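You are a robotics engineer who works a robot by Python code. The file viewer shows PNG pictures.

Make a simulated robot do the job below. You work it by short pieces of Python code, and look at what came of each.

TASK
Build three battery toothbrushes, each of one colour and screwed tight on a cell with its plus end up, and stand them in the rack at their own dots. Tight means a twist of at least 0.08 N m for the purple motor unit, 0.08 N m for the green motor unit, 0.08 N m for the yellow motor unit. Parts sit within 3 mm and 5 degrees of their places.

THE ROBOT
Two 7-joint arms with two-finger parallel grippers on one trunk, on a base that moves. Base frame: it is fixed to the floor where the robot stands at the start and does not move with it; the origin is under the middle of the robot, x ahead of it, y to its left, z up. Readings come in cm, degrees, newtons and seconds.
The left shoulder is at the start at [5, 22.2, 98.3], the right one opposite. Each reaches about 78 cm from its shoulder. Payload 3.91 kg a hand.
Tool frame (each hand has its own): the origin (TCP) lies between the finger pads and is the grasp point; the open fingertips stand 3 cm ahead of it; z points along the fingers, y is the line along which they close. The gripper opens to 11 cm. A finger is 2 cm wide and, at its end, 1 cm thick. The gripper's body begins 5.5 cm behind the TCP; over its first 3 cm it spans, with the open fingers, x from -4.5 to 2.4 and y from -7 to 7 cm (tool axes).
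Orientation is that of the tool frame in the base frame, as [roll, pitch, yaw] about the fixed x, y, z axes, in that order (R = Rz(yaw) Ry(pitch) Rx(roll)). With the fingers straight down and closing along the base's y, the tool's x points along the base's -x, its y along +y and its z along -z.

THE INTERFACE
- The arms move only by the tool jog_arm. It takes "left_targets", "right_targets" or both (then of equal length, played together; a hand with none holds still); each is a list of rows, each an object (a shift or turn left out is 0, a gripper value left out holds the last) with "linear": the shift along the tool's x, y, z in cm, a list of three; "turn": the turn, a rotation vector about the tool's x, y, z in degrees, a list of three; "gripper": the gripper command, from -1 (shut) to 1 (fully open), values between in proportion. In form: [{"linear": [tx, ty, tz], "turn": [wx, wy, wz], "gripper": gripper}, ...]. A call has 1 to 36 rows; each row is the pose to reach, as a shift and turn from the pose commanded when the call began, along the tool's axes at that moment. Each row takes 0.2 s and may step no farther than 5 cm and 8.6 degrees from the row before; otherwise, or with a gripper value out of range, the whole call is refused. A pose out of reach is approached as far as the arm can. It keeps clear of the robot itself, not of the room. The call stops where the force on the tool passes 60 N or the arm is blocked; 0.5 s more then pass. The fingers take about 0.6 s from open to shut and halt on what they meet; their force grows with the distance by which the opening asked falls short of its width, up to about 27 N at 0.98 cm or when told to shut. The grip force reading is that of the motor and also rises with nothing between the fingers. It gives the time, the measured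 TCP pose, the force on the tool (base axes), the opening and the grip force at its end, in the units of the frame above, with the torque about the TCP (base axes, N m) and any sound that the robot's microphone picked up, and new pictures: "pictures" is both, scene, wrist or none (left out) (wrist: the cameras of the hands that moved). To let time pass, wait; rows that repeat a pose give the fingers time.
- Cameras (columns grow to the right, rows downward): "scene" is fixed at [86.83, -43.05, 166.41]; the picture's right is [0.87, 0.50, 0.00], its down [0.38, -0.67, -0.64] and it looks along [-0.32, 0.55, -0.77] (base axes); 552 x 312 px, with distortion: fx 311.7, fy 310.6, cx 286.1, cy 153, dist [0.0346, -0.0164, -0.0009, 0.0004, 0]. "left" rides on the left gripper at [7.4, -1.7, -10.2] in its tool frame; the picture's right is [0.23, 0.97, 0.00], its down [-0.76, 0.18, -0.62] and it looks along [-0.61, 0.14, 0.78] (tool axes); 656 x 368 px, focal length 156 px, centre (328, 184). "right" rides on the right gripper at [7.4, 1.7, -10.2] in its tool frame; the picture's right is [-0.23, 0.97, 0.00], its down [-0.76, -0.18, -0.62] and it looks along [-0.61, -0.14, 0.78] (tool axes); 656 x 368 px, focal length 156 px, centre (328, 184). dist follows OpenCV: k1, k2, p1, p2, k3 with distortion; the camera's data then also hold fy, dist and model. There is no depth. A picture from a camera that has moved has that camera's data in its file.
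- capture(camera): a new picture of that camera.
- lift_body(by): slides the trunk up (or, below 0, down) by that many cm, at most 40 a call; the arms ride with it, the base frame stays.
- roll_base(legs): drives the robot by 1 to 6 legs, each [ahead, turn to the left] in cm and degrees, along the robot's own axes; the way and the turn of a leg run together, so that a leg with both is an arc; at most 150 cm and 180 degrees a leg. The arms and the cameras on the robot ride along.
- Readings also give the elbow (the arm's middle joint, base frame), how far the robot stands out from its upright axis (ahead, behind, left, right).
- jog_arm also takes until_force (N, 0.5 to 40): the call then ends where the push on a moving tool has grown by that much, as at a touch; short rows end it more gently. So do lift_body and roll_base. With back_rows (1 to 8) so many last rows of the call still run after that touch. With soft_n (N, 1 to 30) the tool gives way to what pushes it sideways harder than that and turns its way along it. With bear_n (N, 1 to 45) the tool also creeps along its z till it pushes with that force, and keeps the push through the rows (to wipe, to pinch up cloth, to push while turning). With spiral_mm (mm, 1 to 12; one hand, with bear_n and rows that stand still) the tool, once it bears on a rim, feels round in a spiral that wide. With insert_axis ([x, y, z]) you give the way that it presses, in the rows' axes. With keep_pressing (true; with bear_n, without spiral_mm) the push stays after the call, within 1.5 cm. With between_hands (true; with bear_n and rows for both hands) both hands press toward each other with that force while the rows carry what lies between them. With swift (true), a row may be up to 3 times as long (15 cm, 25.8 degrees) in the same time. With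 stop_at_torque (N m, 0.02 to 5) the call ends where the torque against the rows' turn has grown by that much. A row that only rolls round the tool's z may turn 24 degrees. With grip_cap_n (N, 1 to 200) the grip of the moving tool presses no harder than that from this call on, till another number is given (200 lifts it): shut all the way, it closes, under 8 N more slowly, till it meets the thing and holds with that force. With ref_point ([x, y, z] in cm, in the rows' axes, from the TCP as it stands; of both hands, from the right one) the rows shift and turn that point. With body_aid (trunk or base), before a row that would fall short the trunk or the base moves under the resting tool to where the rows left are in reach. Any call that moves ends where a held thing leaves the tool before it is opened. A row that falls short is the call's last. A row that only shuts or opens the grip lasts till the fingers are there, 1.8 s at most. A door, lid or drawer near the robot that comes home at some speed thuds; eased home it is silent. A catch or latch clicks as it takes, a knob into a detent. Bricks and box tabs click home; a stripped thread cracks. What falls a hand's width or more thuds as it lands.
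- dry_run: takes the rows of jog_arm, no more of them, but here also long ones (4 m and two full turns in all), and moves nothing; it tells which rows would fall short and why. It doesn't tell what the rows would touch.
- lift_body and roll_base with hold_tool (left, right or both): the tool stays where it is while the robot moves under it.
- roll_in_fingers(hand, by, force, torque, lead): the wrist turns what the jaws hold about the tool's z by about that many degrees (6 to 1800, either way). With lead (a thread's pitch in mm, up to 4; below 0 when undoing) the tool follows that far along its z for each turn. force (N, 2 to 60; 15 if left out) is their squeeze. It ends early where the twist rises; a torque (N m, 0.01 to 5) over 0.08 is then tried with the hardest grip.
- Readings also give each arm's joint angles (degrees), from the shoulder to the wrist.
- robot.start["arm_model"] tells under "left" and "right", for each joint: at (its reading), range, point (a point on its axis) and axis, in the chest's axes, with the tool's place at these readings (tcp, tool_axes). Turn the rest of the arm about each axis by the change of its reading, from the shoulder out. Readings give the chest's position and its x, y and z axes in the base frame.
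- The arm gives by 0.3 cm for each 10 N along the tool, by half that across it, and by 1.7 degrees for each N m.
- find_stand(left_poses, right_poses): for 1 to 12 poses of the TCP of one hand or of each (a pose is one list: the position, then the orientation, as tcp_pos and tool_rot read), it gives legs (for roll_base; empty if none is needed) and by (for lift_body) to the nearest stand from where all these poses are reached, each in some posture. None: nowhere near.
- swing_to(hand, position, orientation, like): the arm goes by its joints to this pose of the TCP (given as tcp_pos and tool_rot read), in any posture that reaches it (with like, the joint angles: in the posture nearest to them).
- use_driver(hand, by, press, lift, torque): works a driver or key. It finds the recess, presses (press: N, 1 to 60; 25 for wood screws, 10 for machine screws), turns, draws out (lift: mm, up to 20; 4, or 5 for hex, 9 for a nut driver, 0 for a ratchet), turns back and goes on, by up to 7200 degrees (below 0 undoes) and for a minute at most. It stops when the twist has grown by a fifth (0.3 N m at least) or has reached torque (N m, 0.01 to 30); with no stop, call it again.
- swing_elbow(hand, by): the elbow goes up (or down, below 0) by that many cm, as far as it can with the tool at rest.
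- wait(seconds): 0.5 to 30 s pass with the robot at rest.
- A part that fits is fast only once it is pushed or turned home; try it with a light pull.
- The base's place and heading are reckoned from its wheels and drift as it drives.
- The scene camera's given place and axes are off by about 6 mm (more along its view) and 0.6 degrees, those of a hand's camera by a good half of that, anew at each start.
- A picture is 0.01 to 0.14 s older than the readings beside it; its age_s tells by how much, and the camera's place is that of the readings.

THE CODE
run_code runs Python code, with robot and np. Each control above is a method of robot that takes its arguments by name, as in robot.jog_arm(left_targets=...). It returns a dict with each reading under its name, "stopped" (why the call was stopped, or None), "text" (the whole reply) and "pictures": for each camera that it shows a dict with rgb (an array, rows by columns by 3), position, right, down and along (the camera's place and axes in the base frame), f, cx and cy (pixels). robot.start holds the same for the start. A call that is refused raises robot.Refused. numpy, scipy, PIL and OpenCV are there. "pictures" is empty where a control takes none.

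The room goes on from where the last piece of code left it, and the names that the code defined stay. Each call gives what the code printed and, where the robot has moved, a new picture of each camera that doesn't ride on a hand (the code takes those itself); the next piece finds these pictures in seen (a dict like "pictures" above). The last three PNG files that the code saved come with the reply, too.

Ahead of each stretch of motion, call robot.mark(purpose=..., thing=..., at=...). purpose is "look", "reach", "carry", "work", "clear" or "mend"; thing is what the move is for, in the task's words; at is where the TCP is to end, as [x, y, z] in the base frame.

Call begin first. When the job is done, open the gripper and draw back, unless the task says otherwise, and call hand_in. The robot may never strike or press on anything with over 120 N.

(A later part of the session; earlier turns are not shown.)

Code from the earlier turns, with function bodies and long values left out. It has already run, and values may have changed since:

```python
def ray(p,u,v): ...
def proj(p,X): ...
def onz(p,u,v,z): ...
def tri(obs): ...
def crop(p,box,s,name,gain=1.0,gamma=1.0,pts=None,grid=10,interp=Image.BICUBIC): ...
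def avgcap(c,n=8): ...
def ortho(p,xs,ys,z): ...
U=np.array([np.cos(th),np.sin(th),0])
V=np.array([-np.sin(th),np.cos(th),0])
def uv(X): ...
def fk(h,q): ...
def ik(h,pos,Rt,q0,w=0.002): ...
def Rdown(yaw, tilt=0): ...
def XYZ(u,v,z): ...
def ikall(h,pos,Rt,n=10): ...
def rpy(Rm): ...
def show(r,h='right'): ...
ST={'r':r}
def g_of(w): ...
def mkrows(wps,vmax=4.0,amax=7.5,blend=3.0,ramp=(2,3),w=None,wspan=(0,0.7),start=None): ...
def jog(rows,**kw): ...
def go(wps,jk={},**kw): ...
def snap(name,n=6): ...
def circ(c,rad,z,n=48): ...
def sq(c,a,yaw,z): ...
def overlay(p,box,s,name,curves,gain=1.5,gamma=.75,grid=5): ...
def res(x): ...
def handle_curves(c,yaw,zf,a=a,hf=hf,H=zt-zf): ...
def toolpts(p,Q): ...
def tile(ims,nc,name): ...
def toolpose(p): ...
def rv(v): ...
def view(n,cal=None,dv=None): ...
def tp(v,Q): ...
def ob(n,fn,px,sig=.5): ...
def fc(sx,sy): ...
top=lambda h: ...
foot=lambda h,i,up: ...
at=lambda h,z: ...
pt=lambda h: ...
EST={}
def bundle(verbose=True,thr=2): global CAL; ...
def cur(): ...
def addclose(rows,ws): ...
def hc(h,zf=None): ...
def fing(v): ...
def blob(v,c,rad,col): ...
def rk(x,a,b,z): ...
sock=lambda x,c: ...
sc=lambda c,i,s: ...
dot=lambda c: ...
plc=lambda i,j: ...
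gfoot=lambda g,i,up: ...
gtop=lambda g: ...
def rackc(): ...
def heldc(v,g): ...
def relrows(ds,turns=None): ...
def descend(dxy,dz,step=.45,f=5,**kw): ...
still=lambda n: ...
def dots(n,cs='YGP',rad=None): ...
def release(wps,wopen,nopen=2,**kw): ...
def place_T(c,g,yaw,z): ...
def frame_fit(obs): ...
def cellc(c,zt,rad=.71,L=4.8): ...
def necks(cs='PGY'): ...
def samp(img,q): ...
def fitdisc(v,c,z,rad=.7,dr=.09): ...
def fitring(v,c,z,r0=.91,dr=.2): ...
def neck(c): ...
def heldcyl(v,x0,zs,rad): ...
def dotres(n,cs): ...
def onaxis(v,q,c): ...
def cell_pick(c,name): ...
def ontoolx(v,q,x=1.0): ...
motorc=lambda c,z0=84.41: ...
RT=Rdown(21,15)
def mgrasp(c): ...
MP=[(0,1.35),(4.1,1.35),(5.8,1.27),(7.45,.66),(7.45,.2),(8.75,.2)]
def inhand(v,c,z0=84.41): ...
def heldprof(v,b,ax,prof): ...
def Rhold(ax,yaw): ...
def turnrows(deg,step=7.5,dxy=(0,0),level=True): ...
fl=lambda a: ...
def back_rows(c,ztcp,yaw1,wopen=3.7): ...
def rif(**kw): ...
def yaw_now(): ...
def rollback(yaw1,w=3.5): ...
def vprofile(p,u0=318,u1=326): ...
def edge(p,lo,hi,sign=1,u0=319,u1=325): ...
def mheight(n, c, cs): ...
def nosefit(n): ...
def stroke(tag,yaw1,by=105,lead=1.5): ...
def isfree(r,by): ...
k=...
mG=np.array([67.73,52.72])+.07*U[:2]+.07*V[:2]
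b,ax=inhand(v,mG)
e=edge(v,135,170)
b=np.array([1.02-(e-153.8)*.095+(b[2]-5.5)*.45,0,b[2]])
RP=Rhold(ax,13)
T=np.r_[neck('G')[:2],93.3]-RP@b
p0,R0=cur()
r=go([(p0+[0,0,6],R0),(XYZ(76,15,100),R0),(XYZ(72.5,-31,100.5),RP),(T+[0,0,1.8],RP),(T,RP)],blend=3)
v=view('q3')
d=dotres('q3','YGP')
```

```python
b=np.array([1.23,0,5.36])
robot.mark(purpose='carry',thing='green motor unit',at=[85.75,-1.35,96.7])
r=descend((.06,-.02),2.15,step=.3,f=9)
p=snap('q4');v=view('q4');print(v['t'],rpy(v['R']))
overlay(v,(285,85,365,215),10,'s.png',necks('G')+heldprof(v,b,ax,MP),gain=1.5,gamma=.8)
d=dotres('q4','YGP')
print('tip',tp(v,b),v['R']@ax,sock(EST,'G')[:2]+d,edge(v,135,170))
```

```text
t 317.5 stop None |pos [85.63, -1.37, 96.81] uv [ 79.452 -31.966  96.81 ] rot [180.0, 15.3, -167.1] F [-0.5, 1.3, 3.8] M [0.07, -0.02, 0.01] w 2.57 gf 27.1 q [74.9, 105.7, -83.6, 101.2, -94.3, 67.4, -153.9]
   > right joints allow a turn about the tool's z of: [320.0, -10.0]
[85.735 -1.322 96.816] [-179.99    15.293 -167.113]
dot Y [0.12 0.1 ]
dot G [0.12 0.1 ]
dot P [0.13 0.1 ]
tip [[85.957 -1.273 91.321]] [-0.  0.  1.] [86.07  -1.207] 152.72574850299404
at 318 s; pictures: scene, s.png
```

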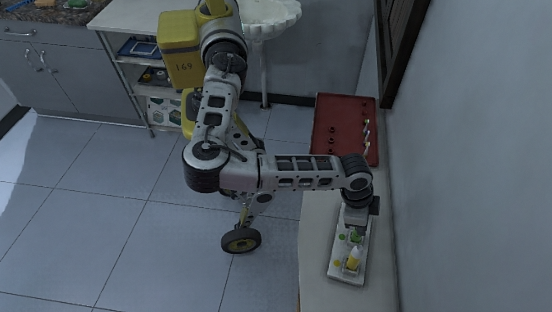

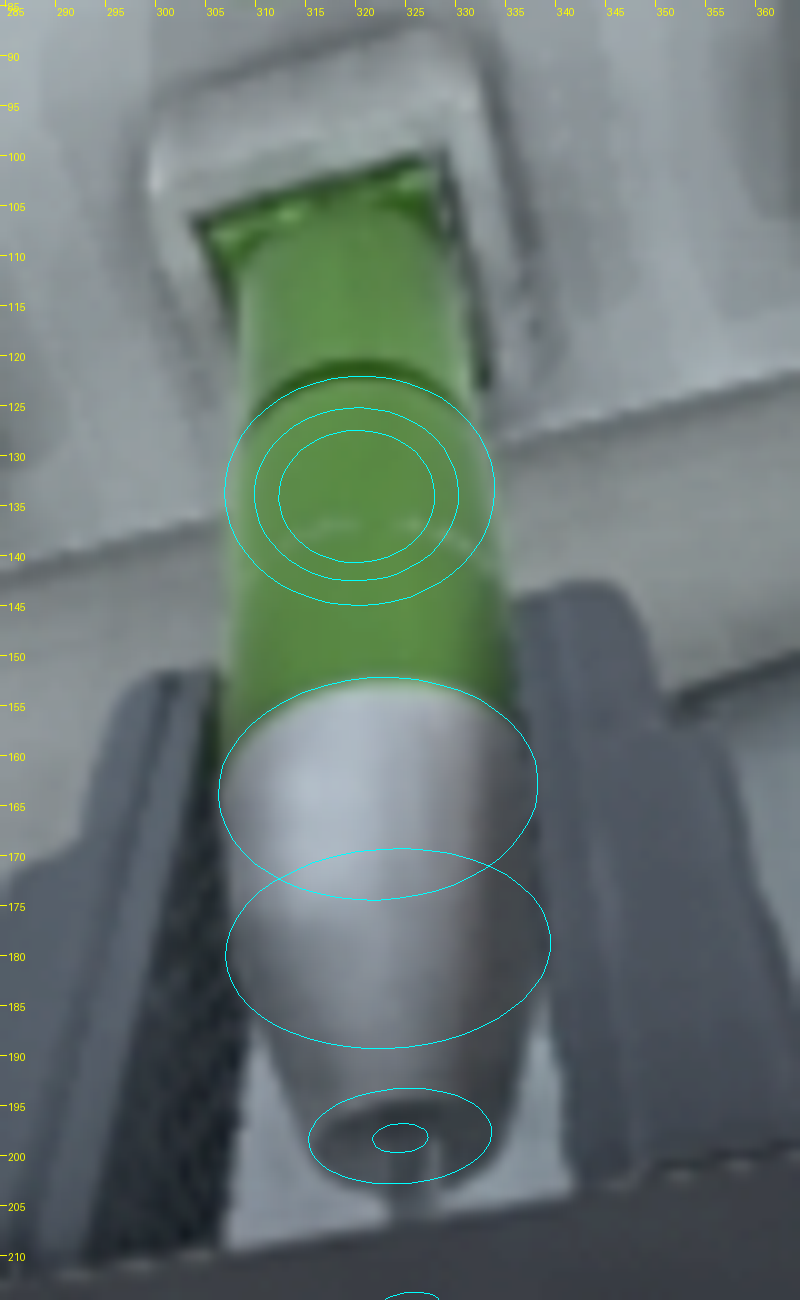

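```python
robot.mark(purpose='work',thing='green motor unit',at=[85.9,-1.05,96.7])
r=jog(turnrows(90,dxy=(.04,.05)),bear_n=11,insert_axis=fl(-ax),ref_point=fl(b),stop_at_torque=.15)
p=snap('q5',3);v=view('q5');print('tip',tp(v,b),v['R']@ax)
assert r['stopped'] is None
r=jog(back_rows(neck('G'),97.0,13,3.5))
p=snap('q6',3);v=view('q6');print(v['t'],rpy(v['R']))
d=dotres('q6','YG')
im=[overlay(view('q5'),(285,85,365,215),8,None,[],gain=1.5,gamma=.8),overlay(v,(285,85,365,215),8,None,motorc(sock(EST,'G')[:2]+d,91.2)+fing(v),gain=1.5,gamma=.8)];tile(im,2,'s.png')
print(edge(v,135,170),nosefit('q6'))
```

```text
t 320.3 stop None |pos [85.81, -1.03, 96.7] uv [ 79.741 -31.713  96.7  ] rot [179.6, 15.5, 103.3] F [-1.0, -0.8, 12.6] M [-0.06, 0.1, 0.01] w 2.57 gf 26.9 q [70.2, 92.5, -75.9, 93.5, -103.1, 91.7, -60.2]
   > right joints allow a turn about the tool's z of: [230.0, -110.0]
tip [[85.955 -1.375 91.195]] [-0.007  0.002  1.   ]
t 324.7 stop None |pos [86.1, -1.34, 96.43] uv [ 79.901 -32.106  96.43 ] rot [179.7, -0.5, -167.4] F [-0.8, -0.5, 0.4] M [0.02, 0.0, -0.02] w 3.49 gf 0.1 q [66.4, 95.8, -73.0, 87.1, -87.0, 84.0, -159.8]
   > right joints allow a turn about the tool's z of: [330.0, -10.0]
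[86.073 -1.321 96.484] [ 179.778   -0.513 -167.283]
dot Y [ 0.12 -0.04]
dot G [ 0.09 -0.03]
152.41775147928996 187.07241379310344
at 325 s; pictures: scene, s.png
```

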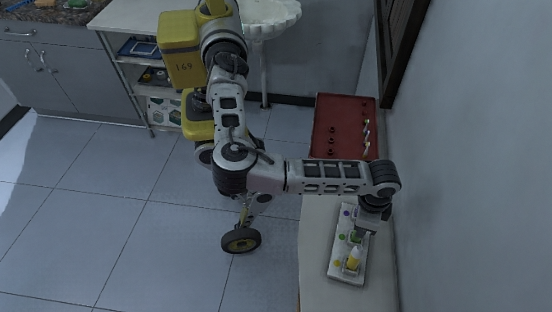

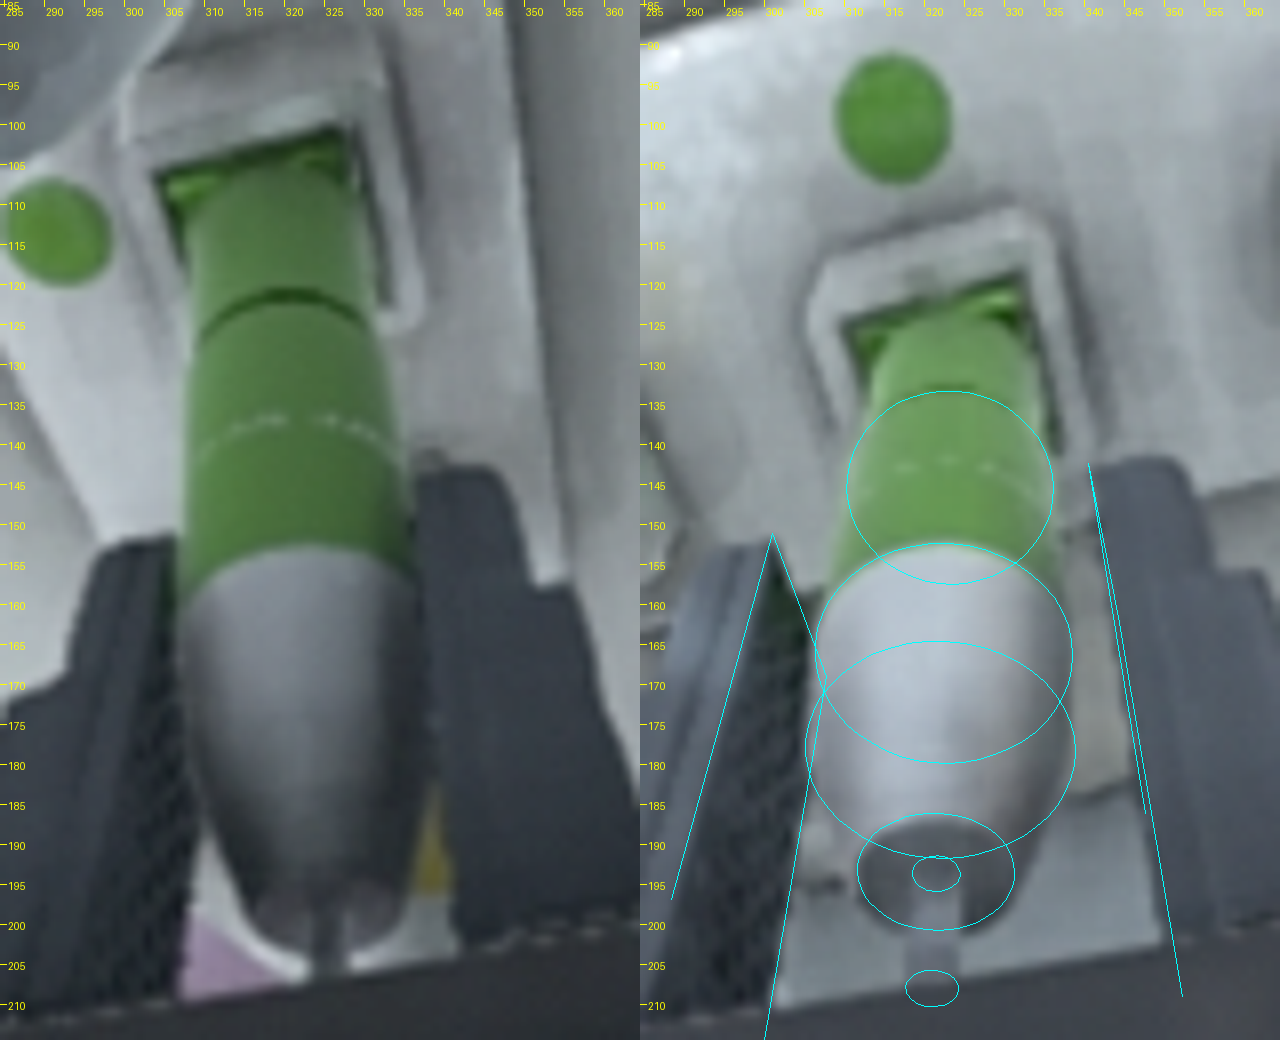

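```python
robot.mark(purpose='work',thing='green motor unit',at=[86.0,-1.3,96.05])
def ownstroke(deg=115,lead=.2):
    n=5;rows=[{'linear':[0,0,0],'gripper':g_of(2.2)}]
    rows+=[{'linear':[0,0,lead*deg/360*(i+1)/n],'turn':[0,0,deg*(i+1)/n]} for i in range(n)]
    r=jog(rows,stop_at_torque=.1)
    if r['stopped']: return False
    rows=[{'linear':[0,0,0],'gripper':g_of(3.4)}]+[{'turn':[0,0,-deg*(i+1)/n]} for i in range(n)]
    r=jog(rows);return r['stopped'] is None
for k in range(6):
    ok=ownstroke();p=snap('q7_%d'%k,2);print('   edge',edge(p,135,170),nosefit('q7_%d'%k))
    if not ok: break
overlay(view('q7_%d'%k),(285,85,365,215),8,'s.png',[],gain=1.5,gamma=.8)
```

```text
t 326.6 stop None |pos [85.97, -1.34, 96.4] uv [ 79.78 -32.06  96.4 ] rot [-179.7, 0.0, 77.7] F [0.0, -1.3, 0.3] M [-0.03, -0.07, -0.01] w 2.64 gf 12.2 q [61.0, 96.2, -68.4, 87.0, -86.2, 83.1, -45.0]
   > right joints allow a turn about the tool's z of: [210.0, -120.0]
t 328.5 stop None |pos [86.08, -1.47, 96.54] uv [ 79.836 -32.221  96.54 ] rot [179.7, -0.5, -167.1] F [0.0, 0.0, -0.2] M [-0.02, 0.0, -0.01] w 3.4 gf 0.1 q [56.9, 96.4, -64.9, 87.1, -85.6, 82.8, -160.1]
   > right joints allow a turn about the tool's z of: [330.0, -10.0]
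   edge 152.11085714285713 186.38827838827842
t 330.4 stop None |pos [85.97, -1.26, 96.4] uv [ 79.808 -31.985  96.4  ] rot [-179.7, 0.0, 77.6] F [-0.4, 1.3, 0.5] M [0.06, 0.03, 0.01] w 2.61 gf 10.6 q [52.1, 96.6, -60.8, 87.1, -85.2, 81.9, -44.9]
   > right joints allow a turn about the tool's z of: [210.0, -120.0]
t 332.5 stop None |pos [85.98, -1.4, 96.4] uv [ 79.768 -32.119  96.4  ] rot [180.0, -0.6, -167.2] F [0.0, -0.2, 1.1] M [-0.02, 0.01, -0.01] w 3.43 gf 0.0 q [49.1, 96.6, -58.1, 87.0, -85.0, 81.9, -159.9]
   > right joints allow a turn about the tool's z of: [330.0, -10.0]
   edge 152.12605042016807 186.66141732283464
t 334.4 stop None |pos [85.94, -1.5, 96.43] uv [ 79.694 -32.199  96.43 ] rot [-179.7, 0.0, 77.6] F [0.5, -0.8, 2.5] M [-0.05, -0.1, 0.01] w 2.62 gf 11.0 q [44.7, 97.1, -54.6, 87.2, -84.3, 80.8, -44.8]
   > right joints allow a turn about the tool's z of: [210.0, -120.0]
t 336.3 stop None |pos [85.86, -1.36, 96.31] uv [ 79.67  -32.039  96.31 ] rot [179.9, -0.3, -167.3] F [1.2, 0.3, -0.2] M [0.0, -0.01, -0.01] w 3.42 gf 0.0 q [42.6, 97.5, -53.0, 87.5, -83.8, 80.4, -159.9]
   > right joints allow a turn about the tool's z of: [330.0, -10.0]
   edge 152.63175675675672 187.14285714285714
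t 338.1 stop None |pos [86.03, -1.31, 96.38] uv [ 79.846 -32.053  96.38 ] rot [-179.6, -0.1, 77.8] F [0.5, -0.1, 0.9] M [0.04, -0.06, 0.0] w 2.63 gf 10.8 q [38.4, 97.7, -49.6, 87.1, -83.1, 79.7, -45.2]
   > right joints allow a turn about the tool's z of: [210.0, -120.0]
t 340.0 stop None |pos [86.02, -1.38, 96.37] uv [ 79.812 -32.115  96.37 ] rot [-180.0, -0.6, -166.9] F [0.3, -0.5, -0.9] M [0.01, 0.0, 0.04] w 3.44 gf 0.0 q [37.2, 97.7, -48.6, 87.1, -82.9, 79.9, -160.4]
   > right joints allow a turn about the tool's z of: [330.0, -10.0]
   edge 152.97257142857146 187.28393135725426
t 341.9 stop None |pos [86.01, -1.32, 96.24] uv [ 79.824 -32.056  96.24 ] rot [-179.5, 0.3, 77.8] F [1.0, 0.8, 0.1] M [0.04, -0.09, -0.04] w 2.61 gf 10.6 q [33.0, 98.3, -45.3, 87.1, -82.2, 78.8, -45.1]
   > right joints allow a turn about the tool's z of: [210.0, -120.0]
t 343.5 stop None |pos [86.17, -1.19, 96.21] uv [ 80.02  -31.992  96.21 ] rot [179.9, -0.2, -167.1] F [-0.3, -0.4, -0.2] M [0.01, 0.0, 0.02] w 3.43 gf 0.1 q [32.8, 98.2, -45.3, 87.2, -82.2, 78.6, -160.1]
   > right joints allow a turn about the tool's z of: [330.0, -10.0]
   edge 152.14132762312636 186.83882783882785
t 345.4 stop None |pos [86.02, -1.3, 96.22] uv [ 79.841 -32.04   96.22 ] rot [-179.8, 0.1, 77.4] F [0.9, -0.3, -0.6] M [0.0, -0.01, 0.0] w 2.6 gf 10.7 q [28.5, 99.1, -42.3, 87.3, -81.1, 77.3, -44.9]
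   > right joints allow a turn about the tool's z of: [210.0, -120.0]
t 347.4 stop None |pos [86.01, -1.27, 96.23] uv [ 79.842 -32.009  96.23 ] rot [-179.9, -0.6, -167.2] F [0.1, 0.4, 1.0] M [0.01, 0.0, -0.05] w 3.42 gf 0.1 q [29.3, 98.6, -42.5, 87.0, -81.5, 78.1, -160.4]
   > right joints allow a turn about the tool's z of: [330.0, -10.0]
   edge 152.20670391061452 186.81851851851854
at 347 s; pictures: scene, s.png
```

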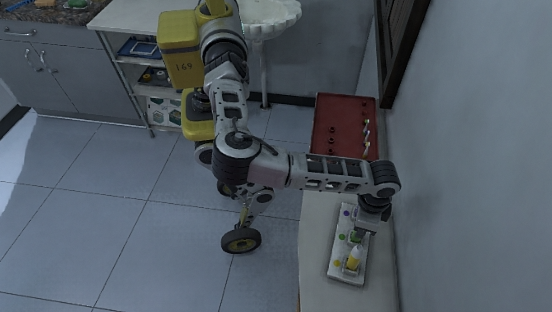

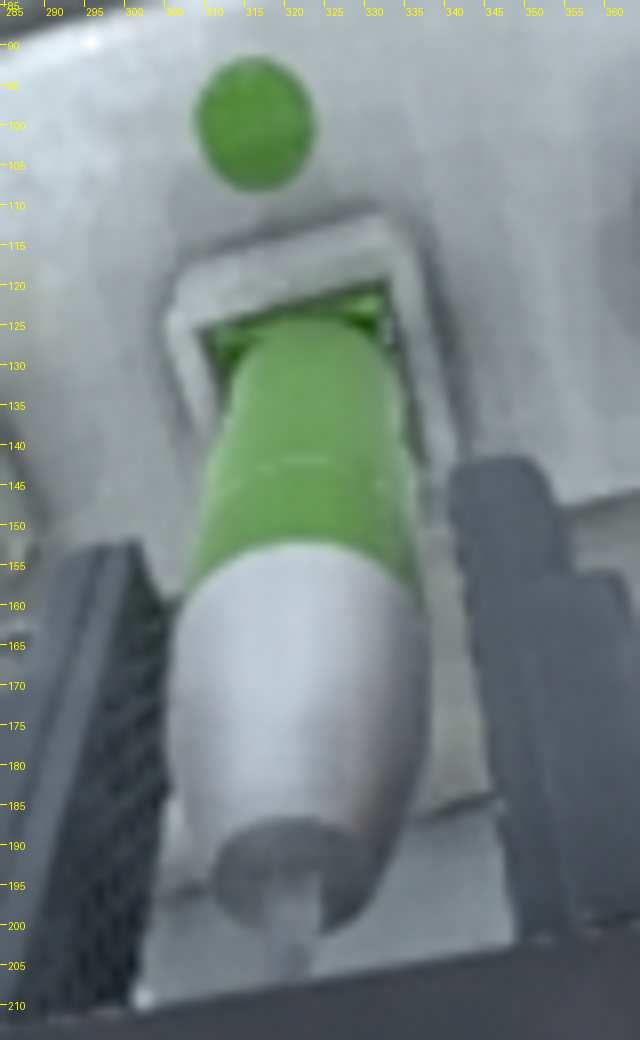

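```python
r=rif(by=118,force=12,torque=.12,lead=2)
p=snap('q8',3)
overlay(view('q8'),(285,85,365,215),8,'s.png',[],gain=1.5,gamma=.8)
# brush heads from earlier pictures
crop(view('m1'),(190,110,310,195),11,'l.png',gain=1.5,gamma=.8,grid=5)
crop(view('m2'),(140,130,300,240),8,'r.png',gain=1.7,gamma=.8,grid=5)
```

```text
t 360.2 stop the twist at the wrist rose to the torque asked for |pos [86.1, -1.32, 96.08] uv [ 79.908 -32.088  96.08 ] rot [-179.7, -0.1, 74.4] F [0.4, -0.4, -0.2] M [-0.01, 0.0, 0.0] w 4.12 gf 0.1 q [24.6, 100.1, -39.8, 87.5, -79.5, 75.8, -42.1]
   > fingers rolled: 81.0
   > strokes: 3
   > stopped: the twist at the wrist rose to the torque asked for
at 360 s; pictures: scene, s.png, l.png, r.png
```

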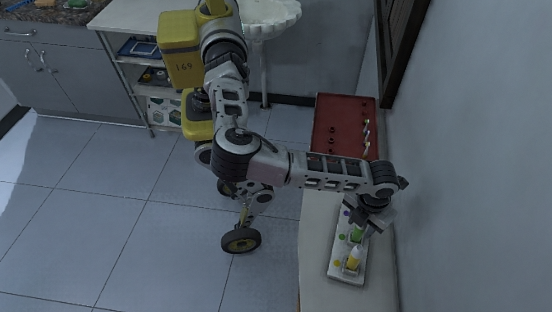

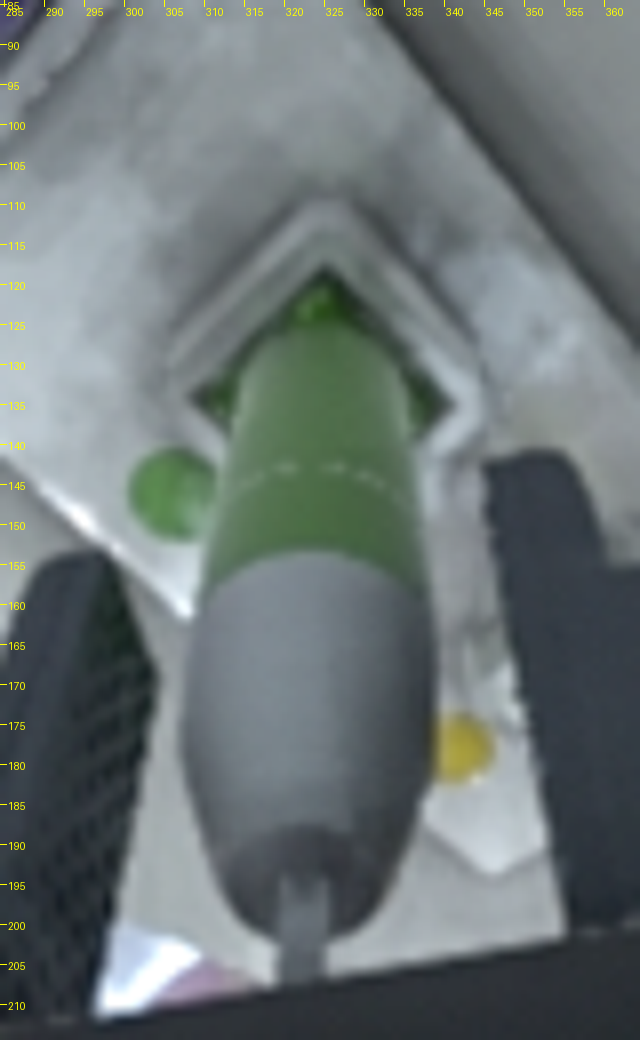

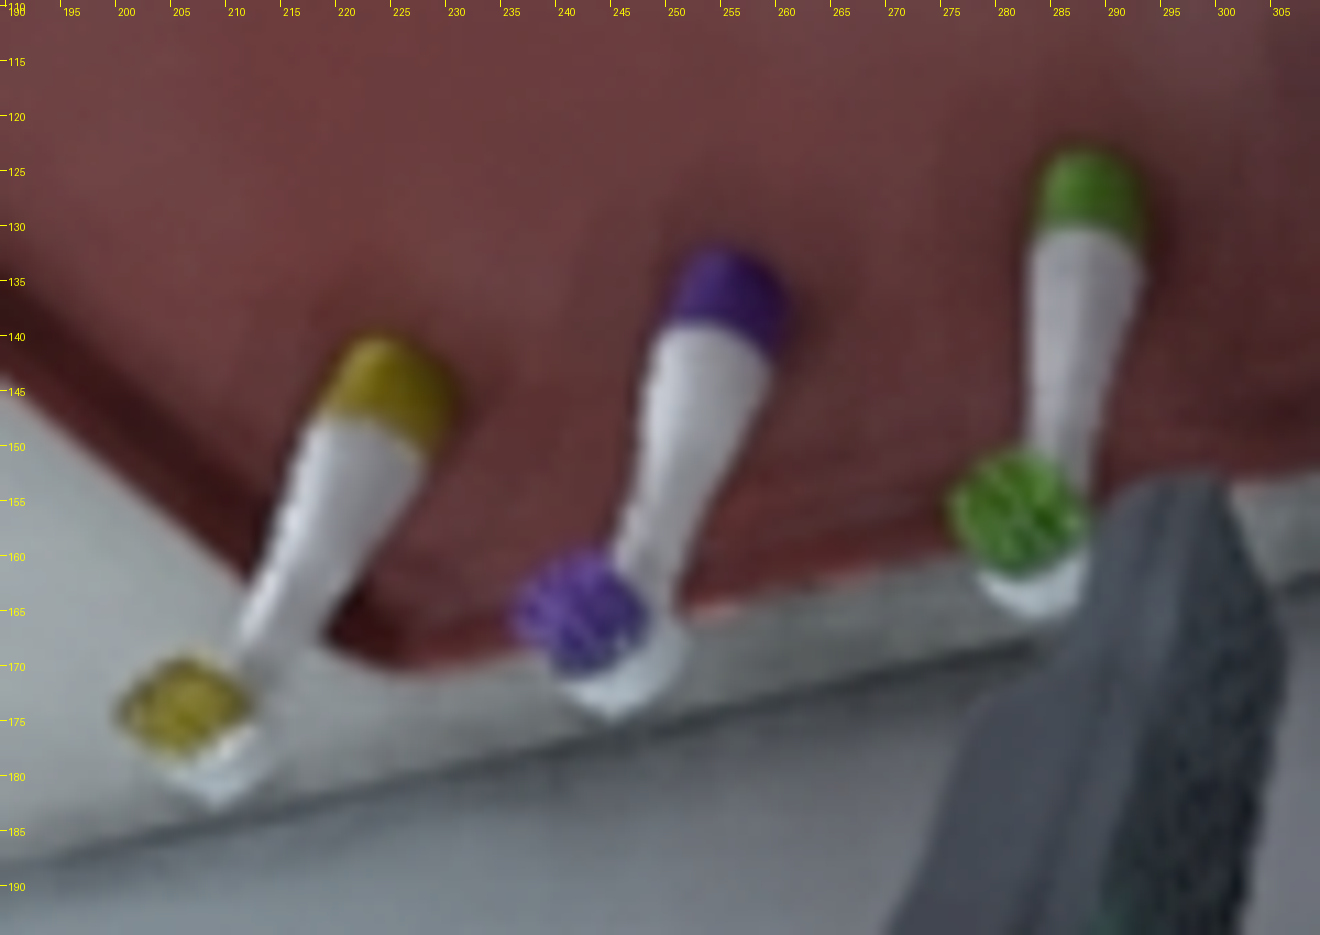

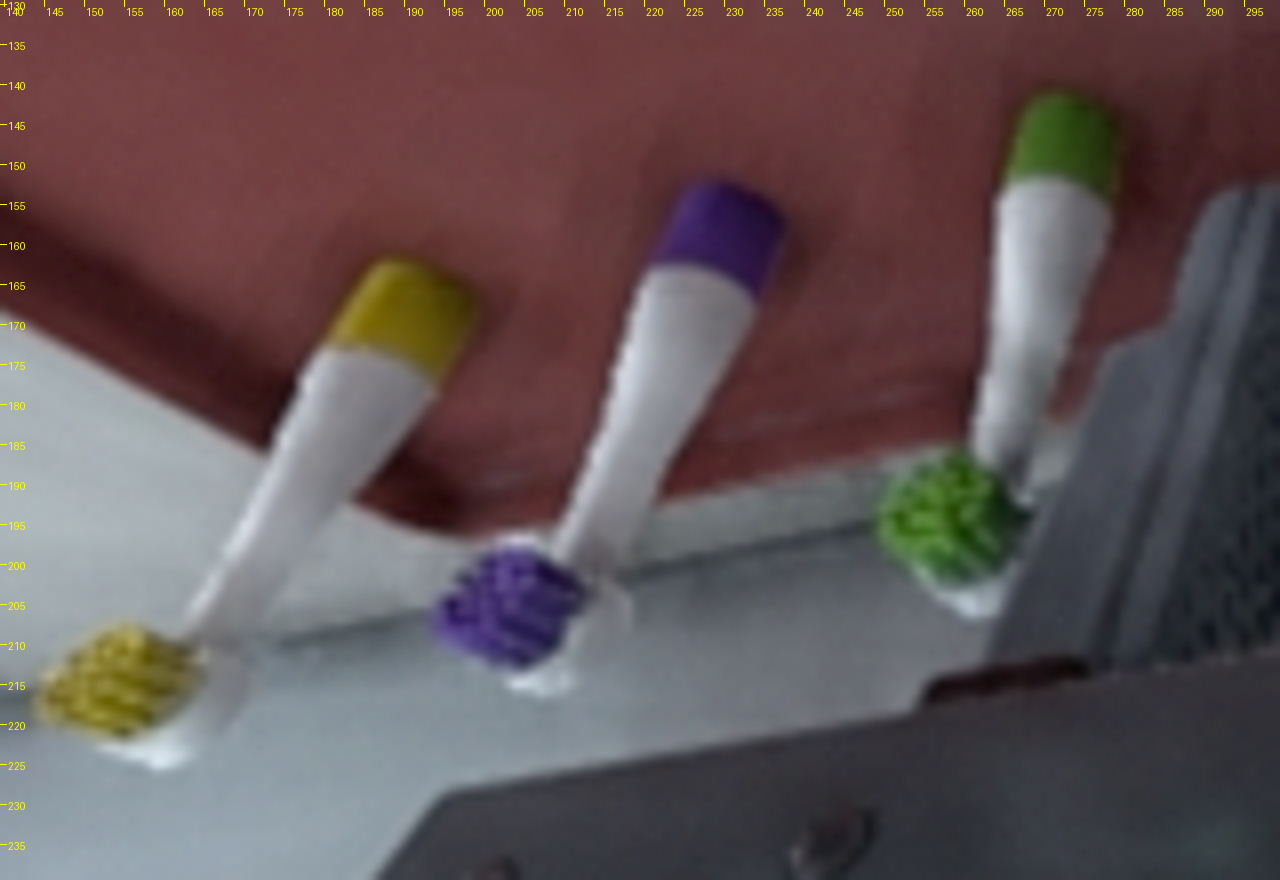

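```python
print(ST['r']['text'][-400:])
H={}
for c,q1_,q2_,qb in [('G',(288.3,127.2),(272.3,146),(602.5,20)),('P',(255.8,136.5),(229.8,157.3),(547,42.5)),('Y',(225.3,145),(190.5,166.5),(497.5,63.5))]:
    Xs=[onz(view(n),*q,84.41) for n,q in [('m1',q1_),('m2',q2_),('b1',qb)]];print(c,[uv(X).round(2) for X in Xs]);H[c]=np.mean(Xs,0)[:2]
HP=[(0,.66),(1.4,.66),(2,.62),(4,.37),(5.2,.33)]
def headc(c,z0=84.41,yaw=21):
    o=[circ(c,rr,z0+z) for z,rr in HP];t=np.linspace(0,2*np.pi,36)[:,None]
    e=np.array([np.cos(np.radians(yaw)),np.sin(np.radians(yaw)),0]);s=np.array([-e[1],e[0],0])
    for dx,rr in [(.25,.68),(-.25,.68),(-1,.62)]: o.append(np.r_[c[:2],z0+5.9]+e*dx+rr*(np.cos(t)*s+np.sin(t)*np.array([0,0,1])))
    return o
cv=sum([headc(H[c]) for c in 'GPY'],[])
overlay(view('m1'),(190,110,310,195),11,'l.png',cv,gain=1.5,gamma=.8)
overlay(view('m2'),(140,130,300,240),8,'r.png',cv,gain=1.7,gamma=.8)
overlay(view('b1'),(480,0,656,85),8,'s.png',cv,gain=1.5,gamma=.8)
```

```text
-39.8, 87.5, -79.5, 75.8, -42.1]
right_elbow: [61.53, -14.68, 122.14]
trunk travel left (down, up): [-41.8, 6.4]
robot x, y, heading: [23.55, 20.78, 41.6]
stands out: [41.7, 29.3, 45.6, 64.1]
chest position: [23.48, 20.96, 117.59]
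chest axes: [[0.7482, 0.6635, 0.0], [-0.6635, 0.7482, 0.0], [0.0, 0.0, 1.0]]
fingers rolled: 81.0
strokes: 3
stopped: the twist at the wrist rose to the torque asked for
G [array([82.22,  9.44, 84.41]), array([82.33,  9.29, 84.41]), array([82.5 ,  9.29, 84.41])]
P [array([82.41,  4.22, 84.41]), array([82.51,  4.04, 84.41]), array([82.56,  4.15, 84.41])]
Y [array([82.57, -1.06, 84.41]), array([82.53, -1.16, 84.41]), array([82.73, -1.02, 84.41])]
at 360 s; pictures: l.png, r.png, s.png
```

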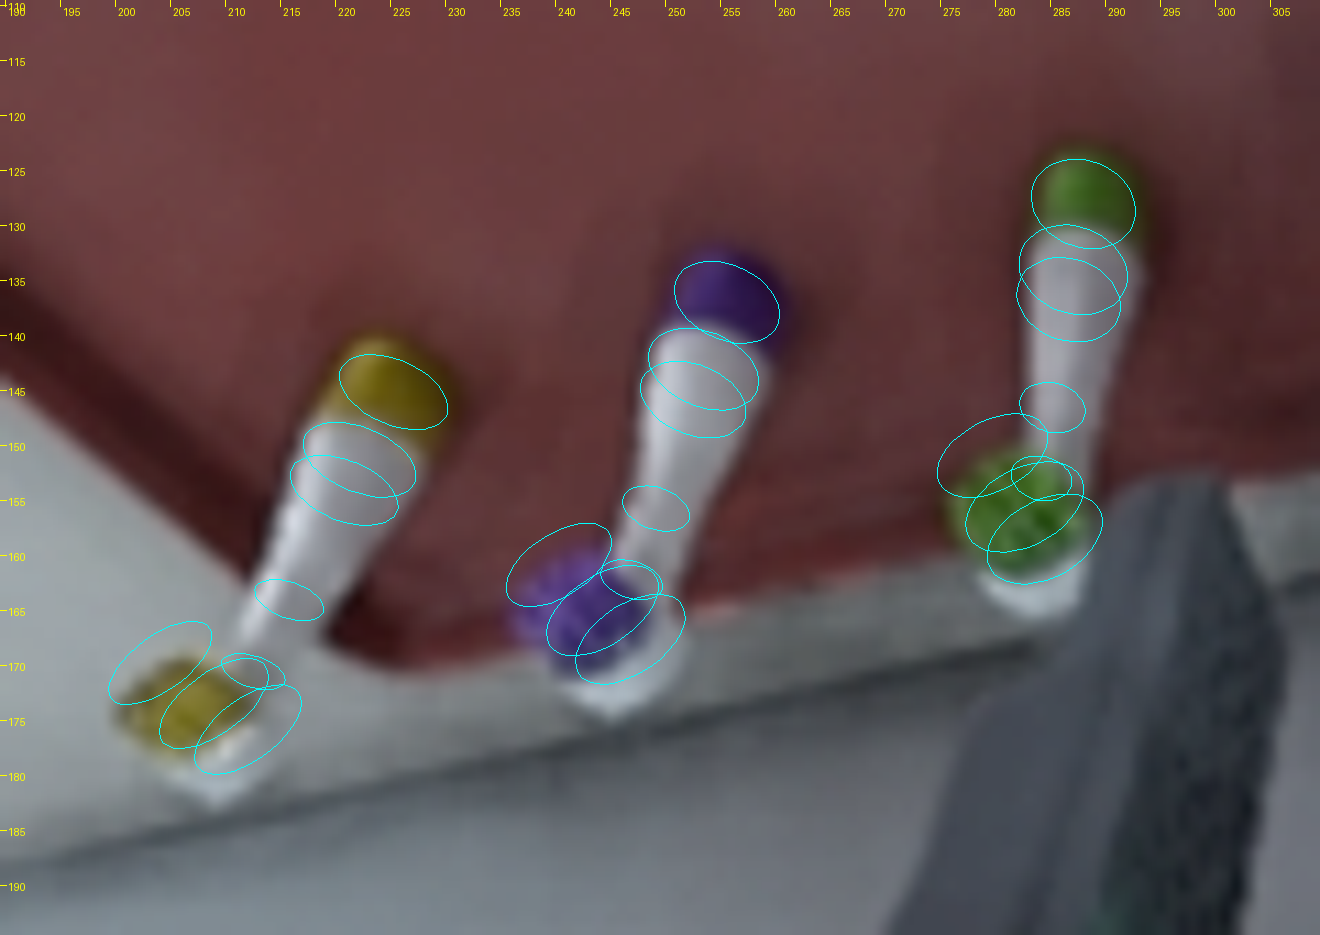

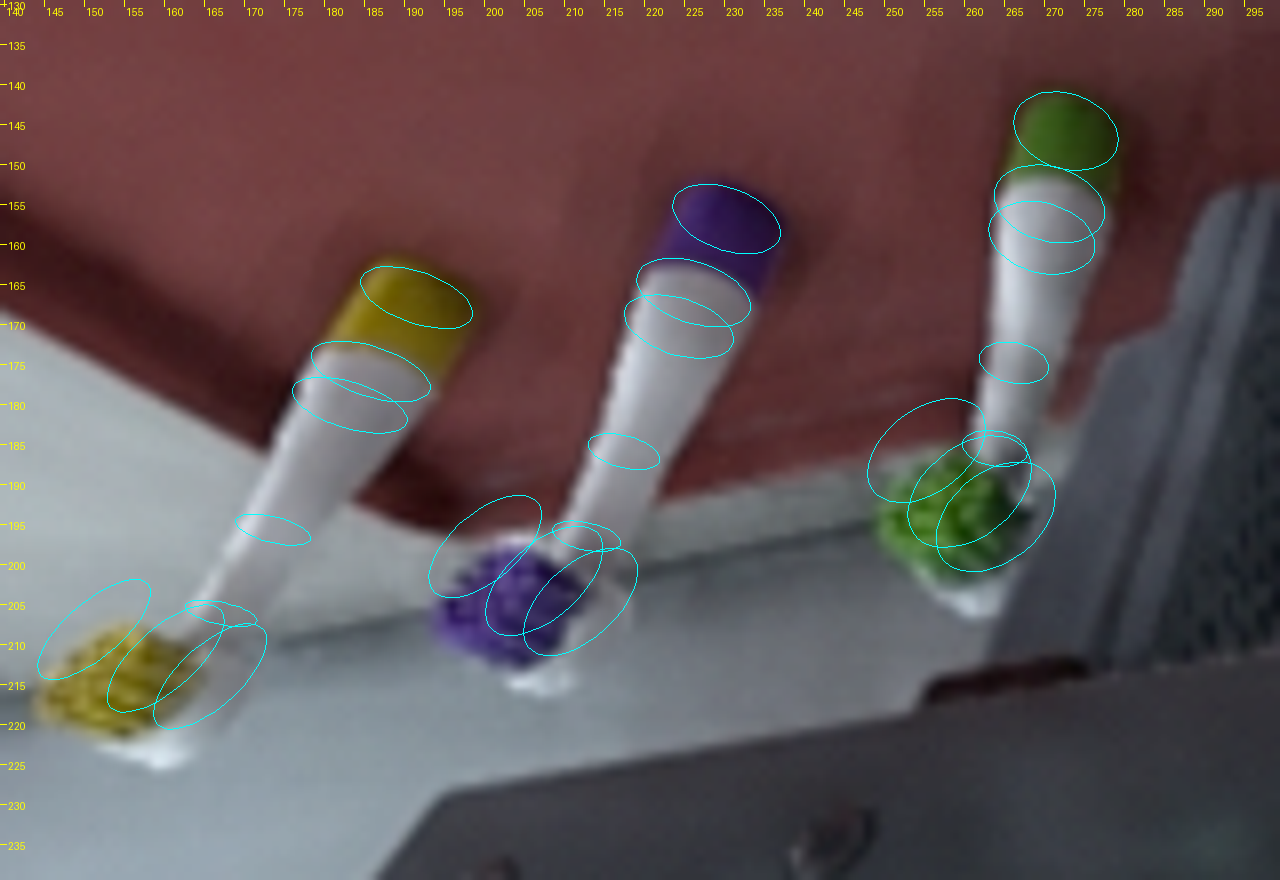

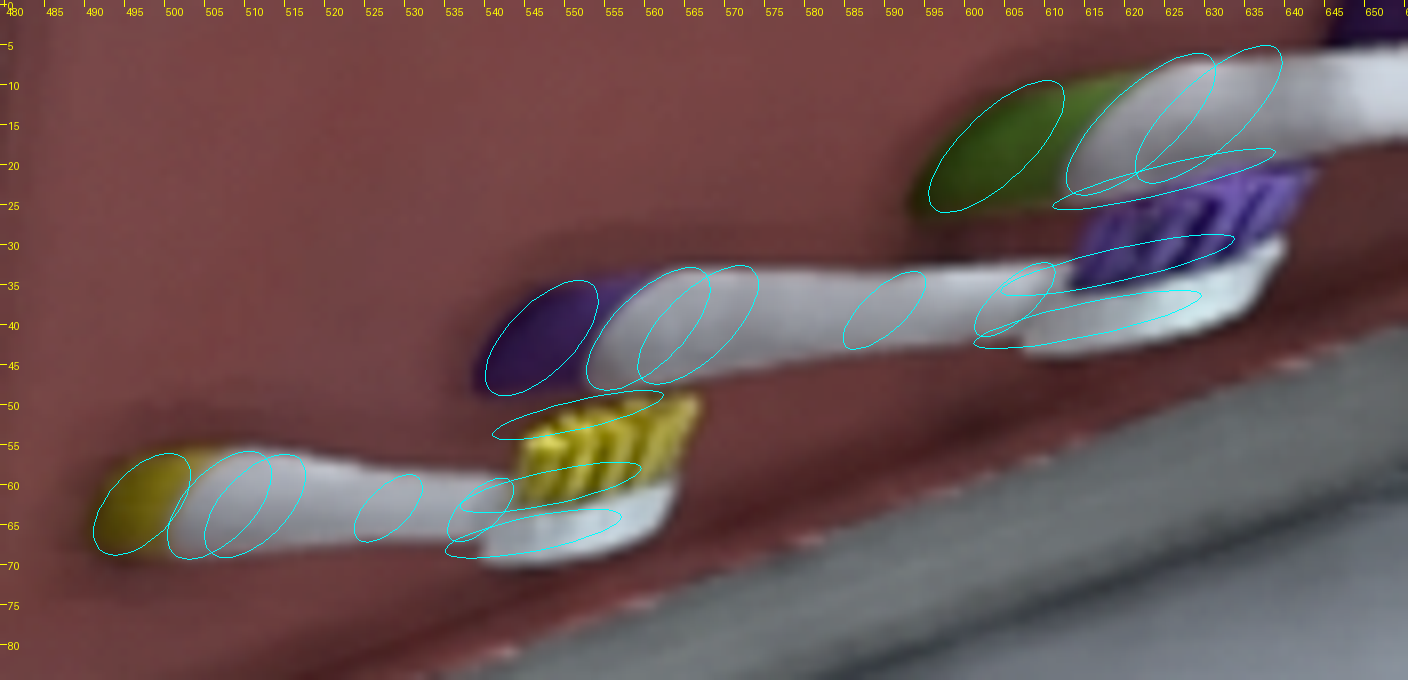

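```python
HP=[(0,.7),(1.5,.7),(2,.67),(4.2,.38),(5.5,.34)]
def headc(c,z0=84.41,yaw=21):
    o=[circ(c,rr,z0+z) for z,rr in HP];t=np.linspace(0,2*np.pi,36)[:,None]
    e=np.array([np.cos(np.radians(yaw)),np.sin(np.radians(yaw)),0]);s=np.array([-e[1],e[0],0])
    for dx,rr in [(.3,.68),(-.2,.68),(-1,.6)]: o.append(np.r_[c[:2],z0+6.25]+e*dx+rr*(np.cos(t)*s+np.sin(t)*np.array([0,0,1])))
    return o
print('tray rim',[uv(onz(view('b1'),*q,85.6)).round(1) for q in [(468,100),(478,5),(560,75),(640,45)]])
def hgrasp(c): return np.r_[c[:2],84.41+1.3]-2.25*RT[:,2]
p0,R0=cur()
robot.mark(purpose='clear',thing='green motor unit',at=list(p0+[0,0,8]))
r=go([(p0+[0,0,8],R0)],ramp=(2,0),w=3.7)
p=snap('r0',3)
T=hgrasp(H['Y'])-7.5*RT[:,2];p0,R0=cur()
robot.mark(purpose='reach',thing='yellow brush head',at=list(T))
r=go([(XYZ(76,-16,104.5),Rdown(-30,8)),(XYZ(78,-3,100),Rdown(10,14)),(T,RT)],blend=6,ramp=(1,3),w=2.4,amax=8);print(r['right_elbow'])
p=snap('r1');v=view('r1');print(v['t'],rpy(v['R']))
overlay(v,(270,95,430,205),8,'s.png',sum([headc(H[c]) for c in 'GPY'],[])+fing(v),gain=1.5,gamma=.8)
crop(v,(0,0,656,368),2,'l.png',gain=1.4,gamma=0.8,grid=50)
```

```text
tray rim [array([85.6, -4.8, 85.6]), array([75.8, -5.2, 85.6]), array([86.7,  5.9, 85.6]), array([86.5, 13.4, 85.6])]
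t 361.3 stop None |pos [85.94, -1.17, 104.14] uv [ 79.813 -31.89  104.14 ] rot [-179.8, -0.2, 74.4] F [0.1, -1.1, 0.9] M [0.0, 0.01, 0.01] w 3.72 gf 0.0 q [26.7, 102.8, -29.2, 86.7, -78.2, 88.8, -42.3]
   > right joints allow a turn about the tool's z of: [250.0, -130.0]
t 365.3 stop None |pos [75.14, 27.81, 95.07] uv [80.115 -0.965 95.07 ] rot [-179.8, 15.0, -158.9] F [0.0, 0.3, -0.2] M [0.04, 0.0, -0.01] w 2.41 gf 0.1 q [48.7, 59.1, -48.1, 116.3, -120.0, 97.1, -114.1]
   > right joints allow a turn about the tool's z of: [300.0, -60.0]
[68.1, -2.18, 107.81]
[75.167 27.871 95.007] [-179.816   14.907 -158.896]
at 365 s; pictures: scene, s.png, l.png
```

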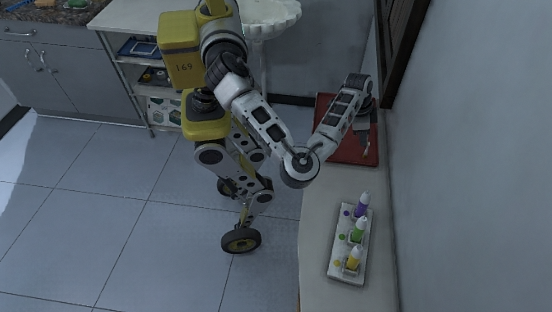

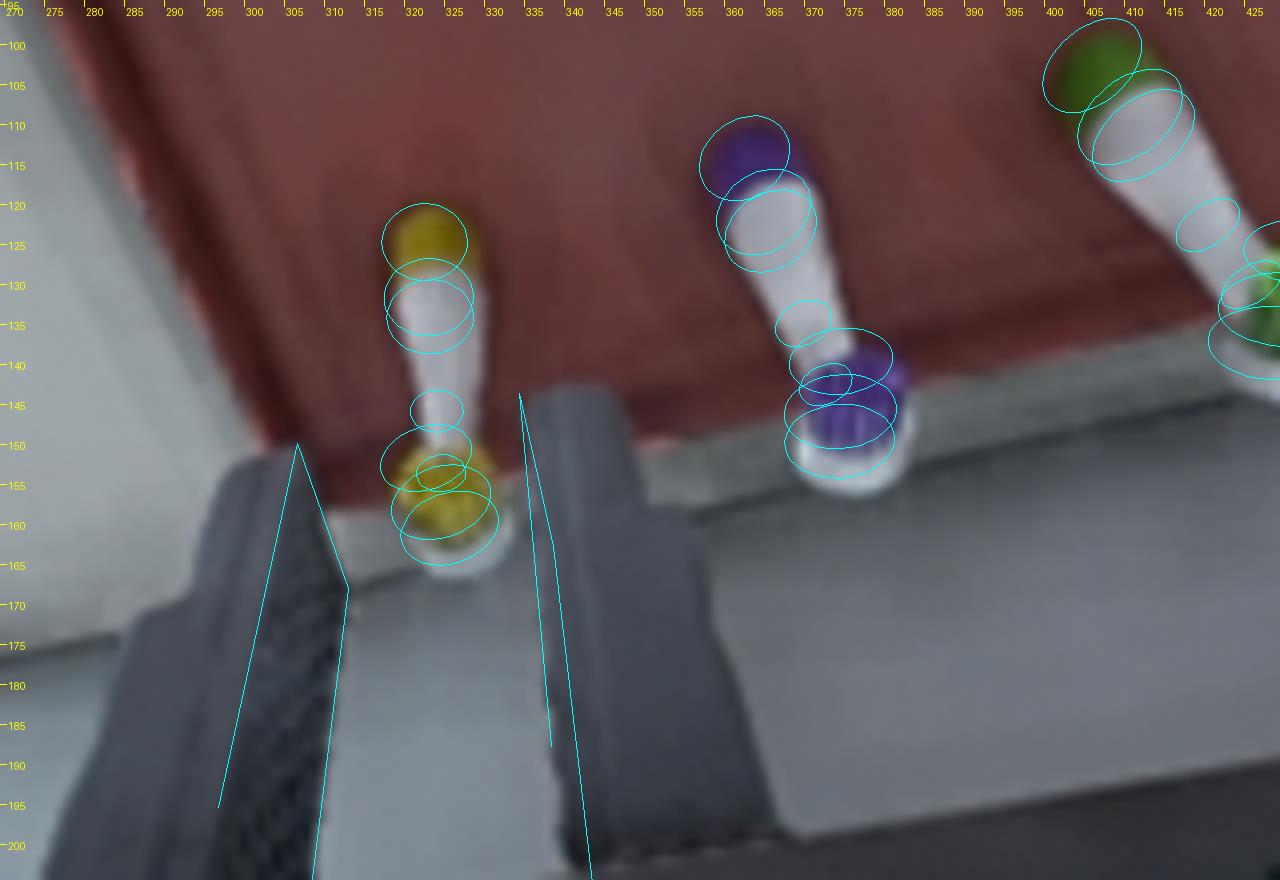

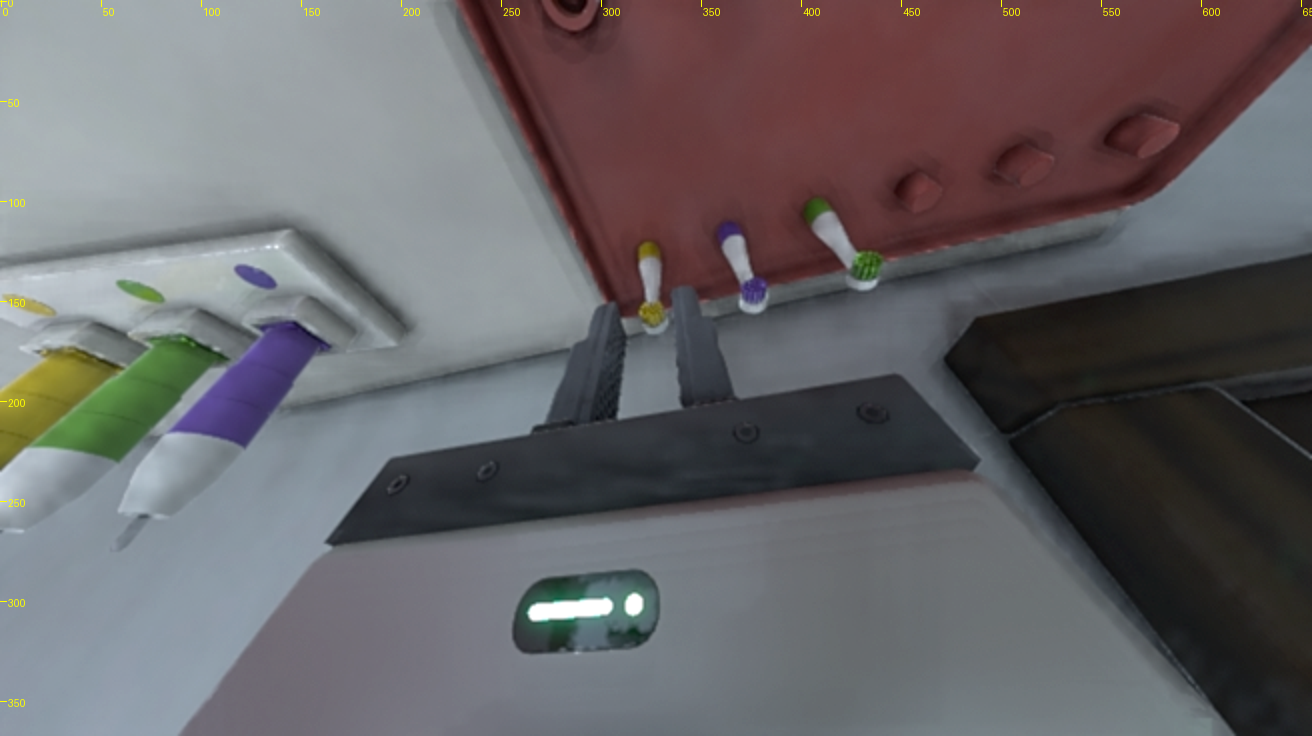

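```python
for c in 'GPY': H[c]=H[c]+.12*U[:2]+.1*V[:2]
T=hgrasp(H['Y'])
robot.mark(purpose='reach',thing='yellow brush head',at=list(T))
r=go([(T,RT)],vmax=1.2,ramp=(0,1),jk=dict(until_force=5));print(r['right_elbow'])
p=snap('r2',3);v=view('r2');print(v['t'],rpy(v['R']))
overlay(v,(285,120,365,220),12,'s.png',headc(H['Y'])+fing(v),gain=1.7,gamma=.75)
```

```text
t 368.8 stop None |pos [77.01, 28.42, 87.92] uv [82.08  -1.066 87.92 ] rot [-180.0, 14.9, -159.0] F [-0.1, -0.2, -0.6] M [0.02, -0.01, -0.03] w 2.41 gf 0.1 q [43.1, 56.7, -52.5, 107.9, -127.0, 86.7, -117.2]
   > right joints allow a turn about the tool's z of: [320.0, -60.0]
[67.28, -1.9, 105.44]
[77.03  28.442 87.926] [-179.914   14.906 -158.984]
at 369 s; pictures: scene, s.png
```

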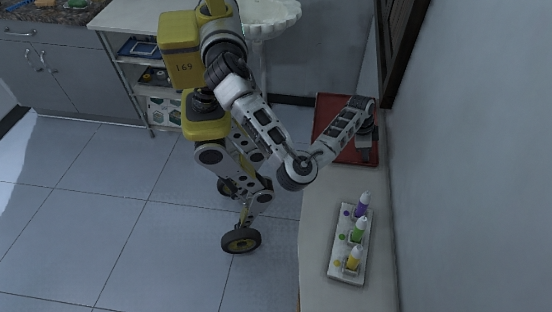

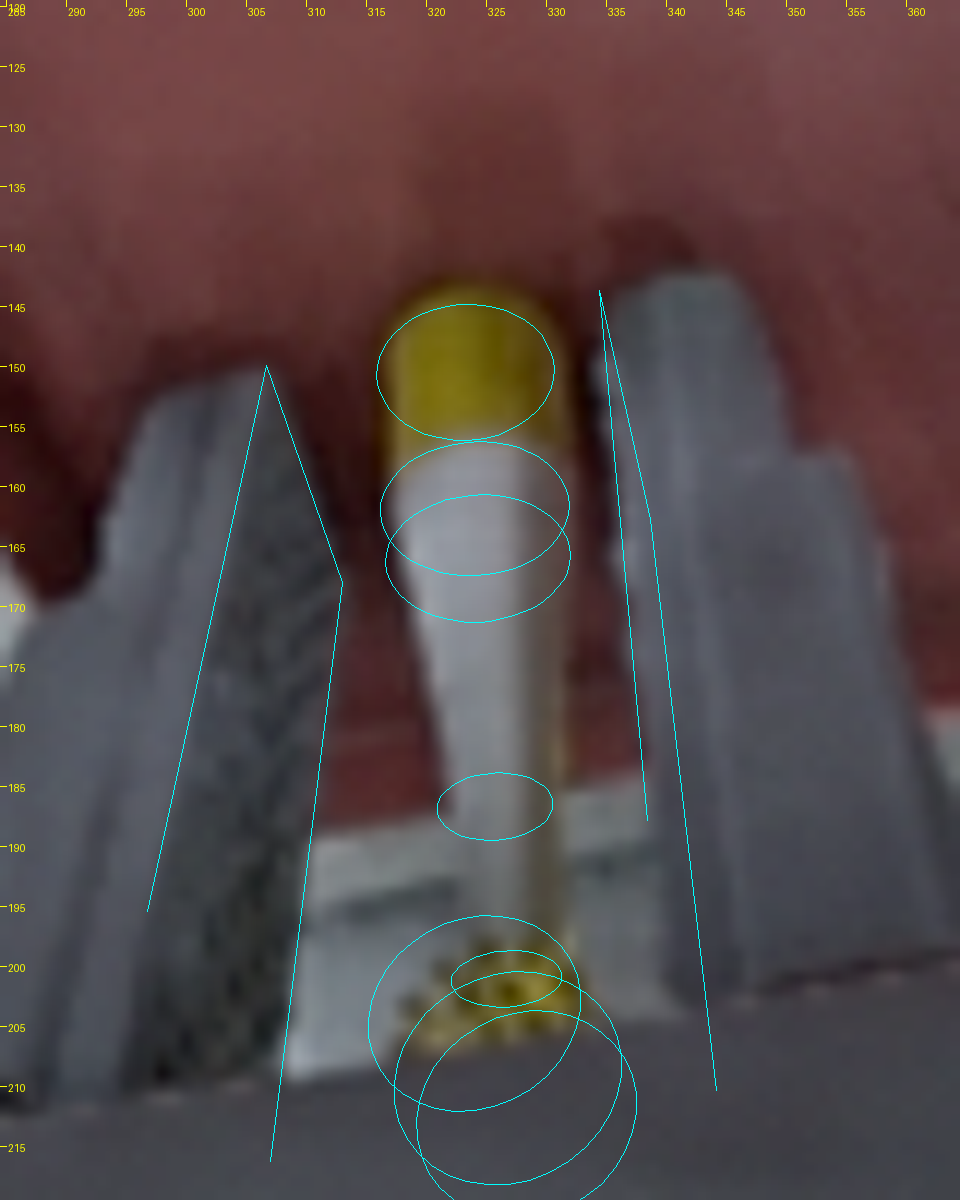

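```python
rows=relrows([.13*V,.13*V]);rows[0]['gripper']=g_of(1.8);rows[1]['gripper']=-1
r=jog(rows)
p=snap('r3');v=view('r3');print(v['t'],rpy(v['R']))
b,ax=inhand(v,H['Y']);print(b,ax,edge(v,146,170,u0=321,u1=325))
overlay(v,(295,130,355,215),14,'s.png',heldprof(v,b,ax,HP),gain=1.9,gamma=.75)
crop(v,(295,130,355,215),14,'r.png',gain=1.9,gamma=.75,grid=5)
```

```text
t 369.3 stop None |pos [76.99, 28.44, 87.9] uv [82.068 -1.04  87.9  ] rot [-179.9, 14.9, -159.1] F [-0.5, -0.3, 0.6] M [0.01, -0.01, 0.0] w 1.23 gf 27.1 q [43.2, 56.6, -52.5, 107.9, -127.1, 86.8, -117.0]
   > right joints allow a turn about the tool's z of: [320.0, -60.0]
[76.986 28.448 87.943] [-179.877   14.866 -159.113]
[0.266 0.    3.585] [-0.257  0.    -0.967] 156.51945080091534
at 370 s; pictures: scene, s.png, r.png
```

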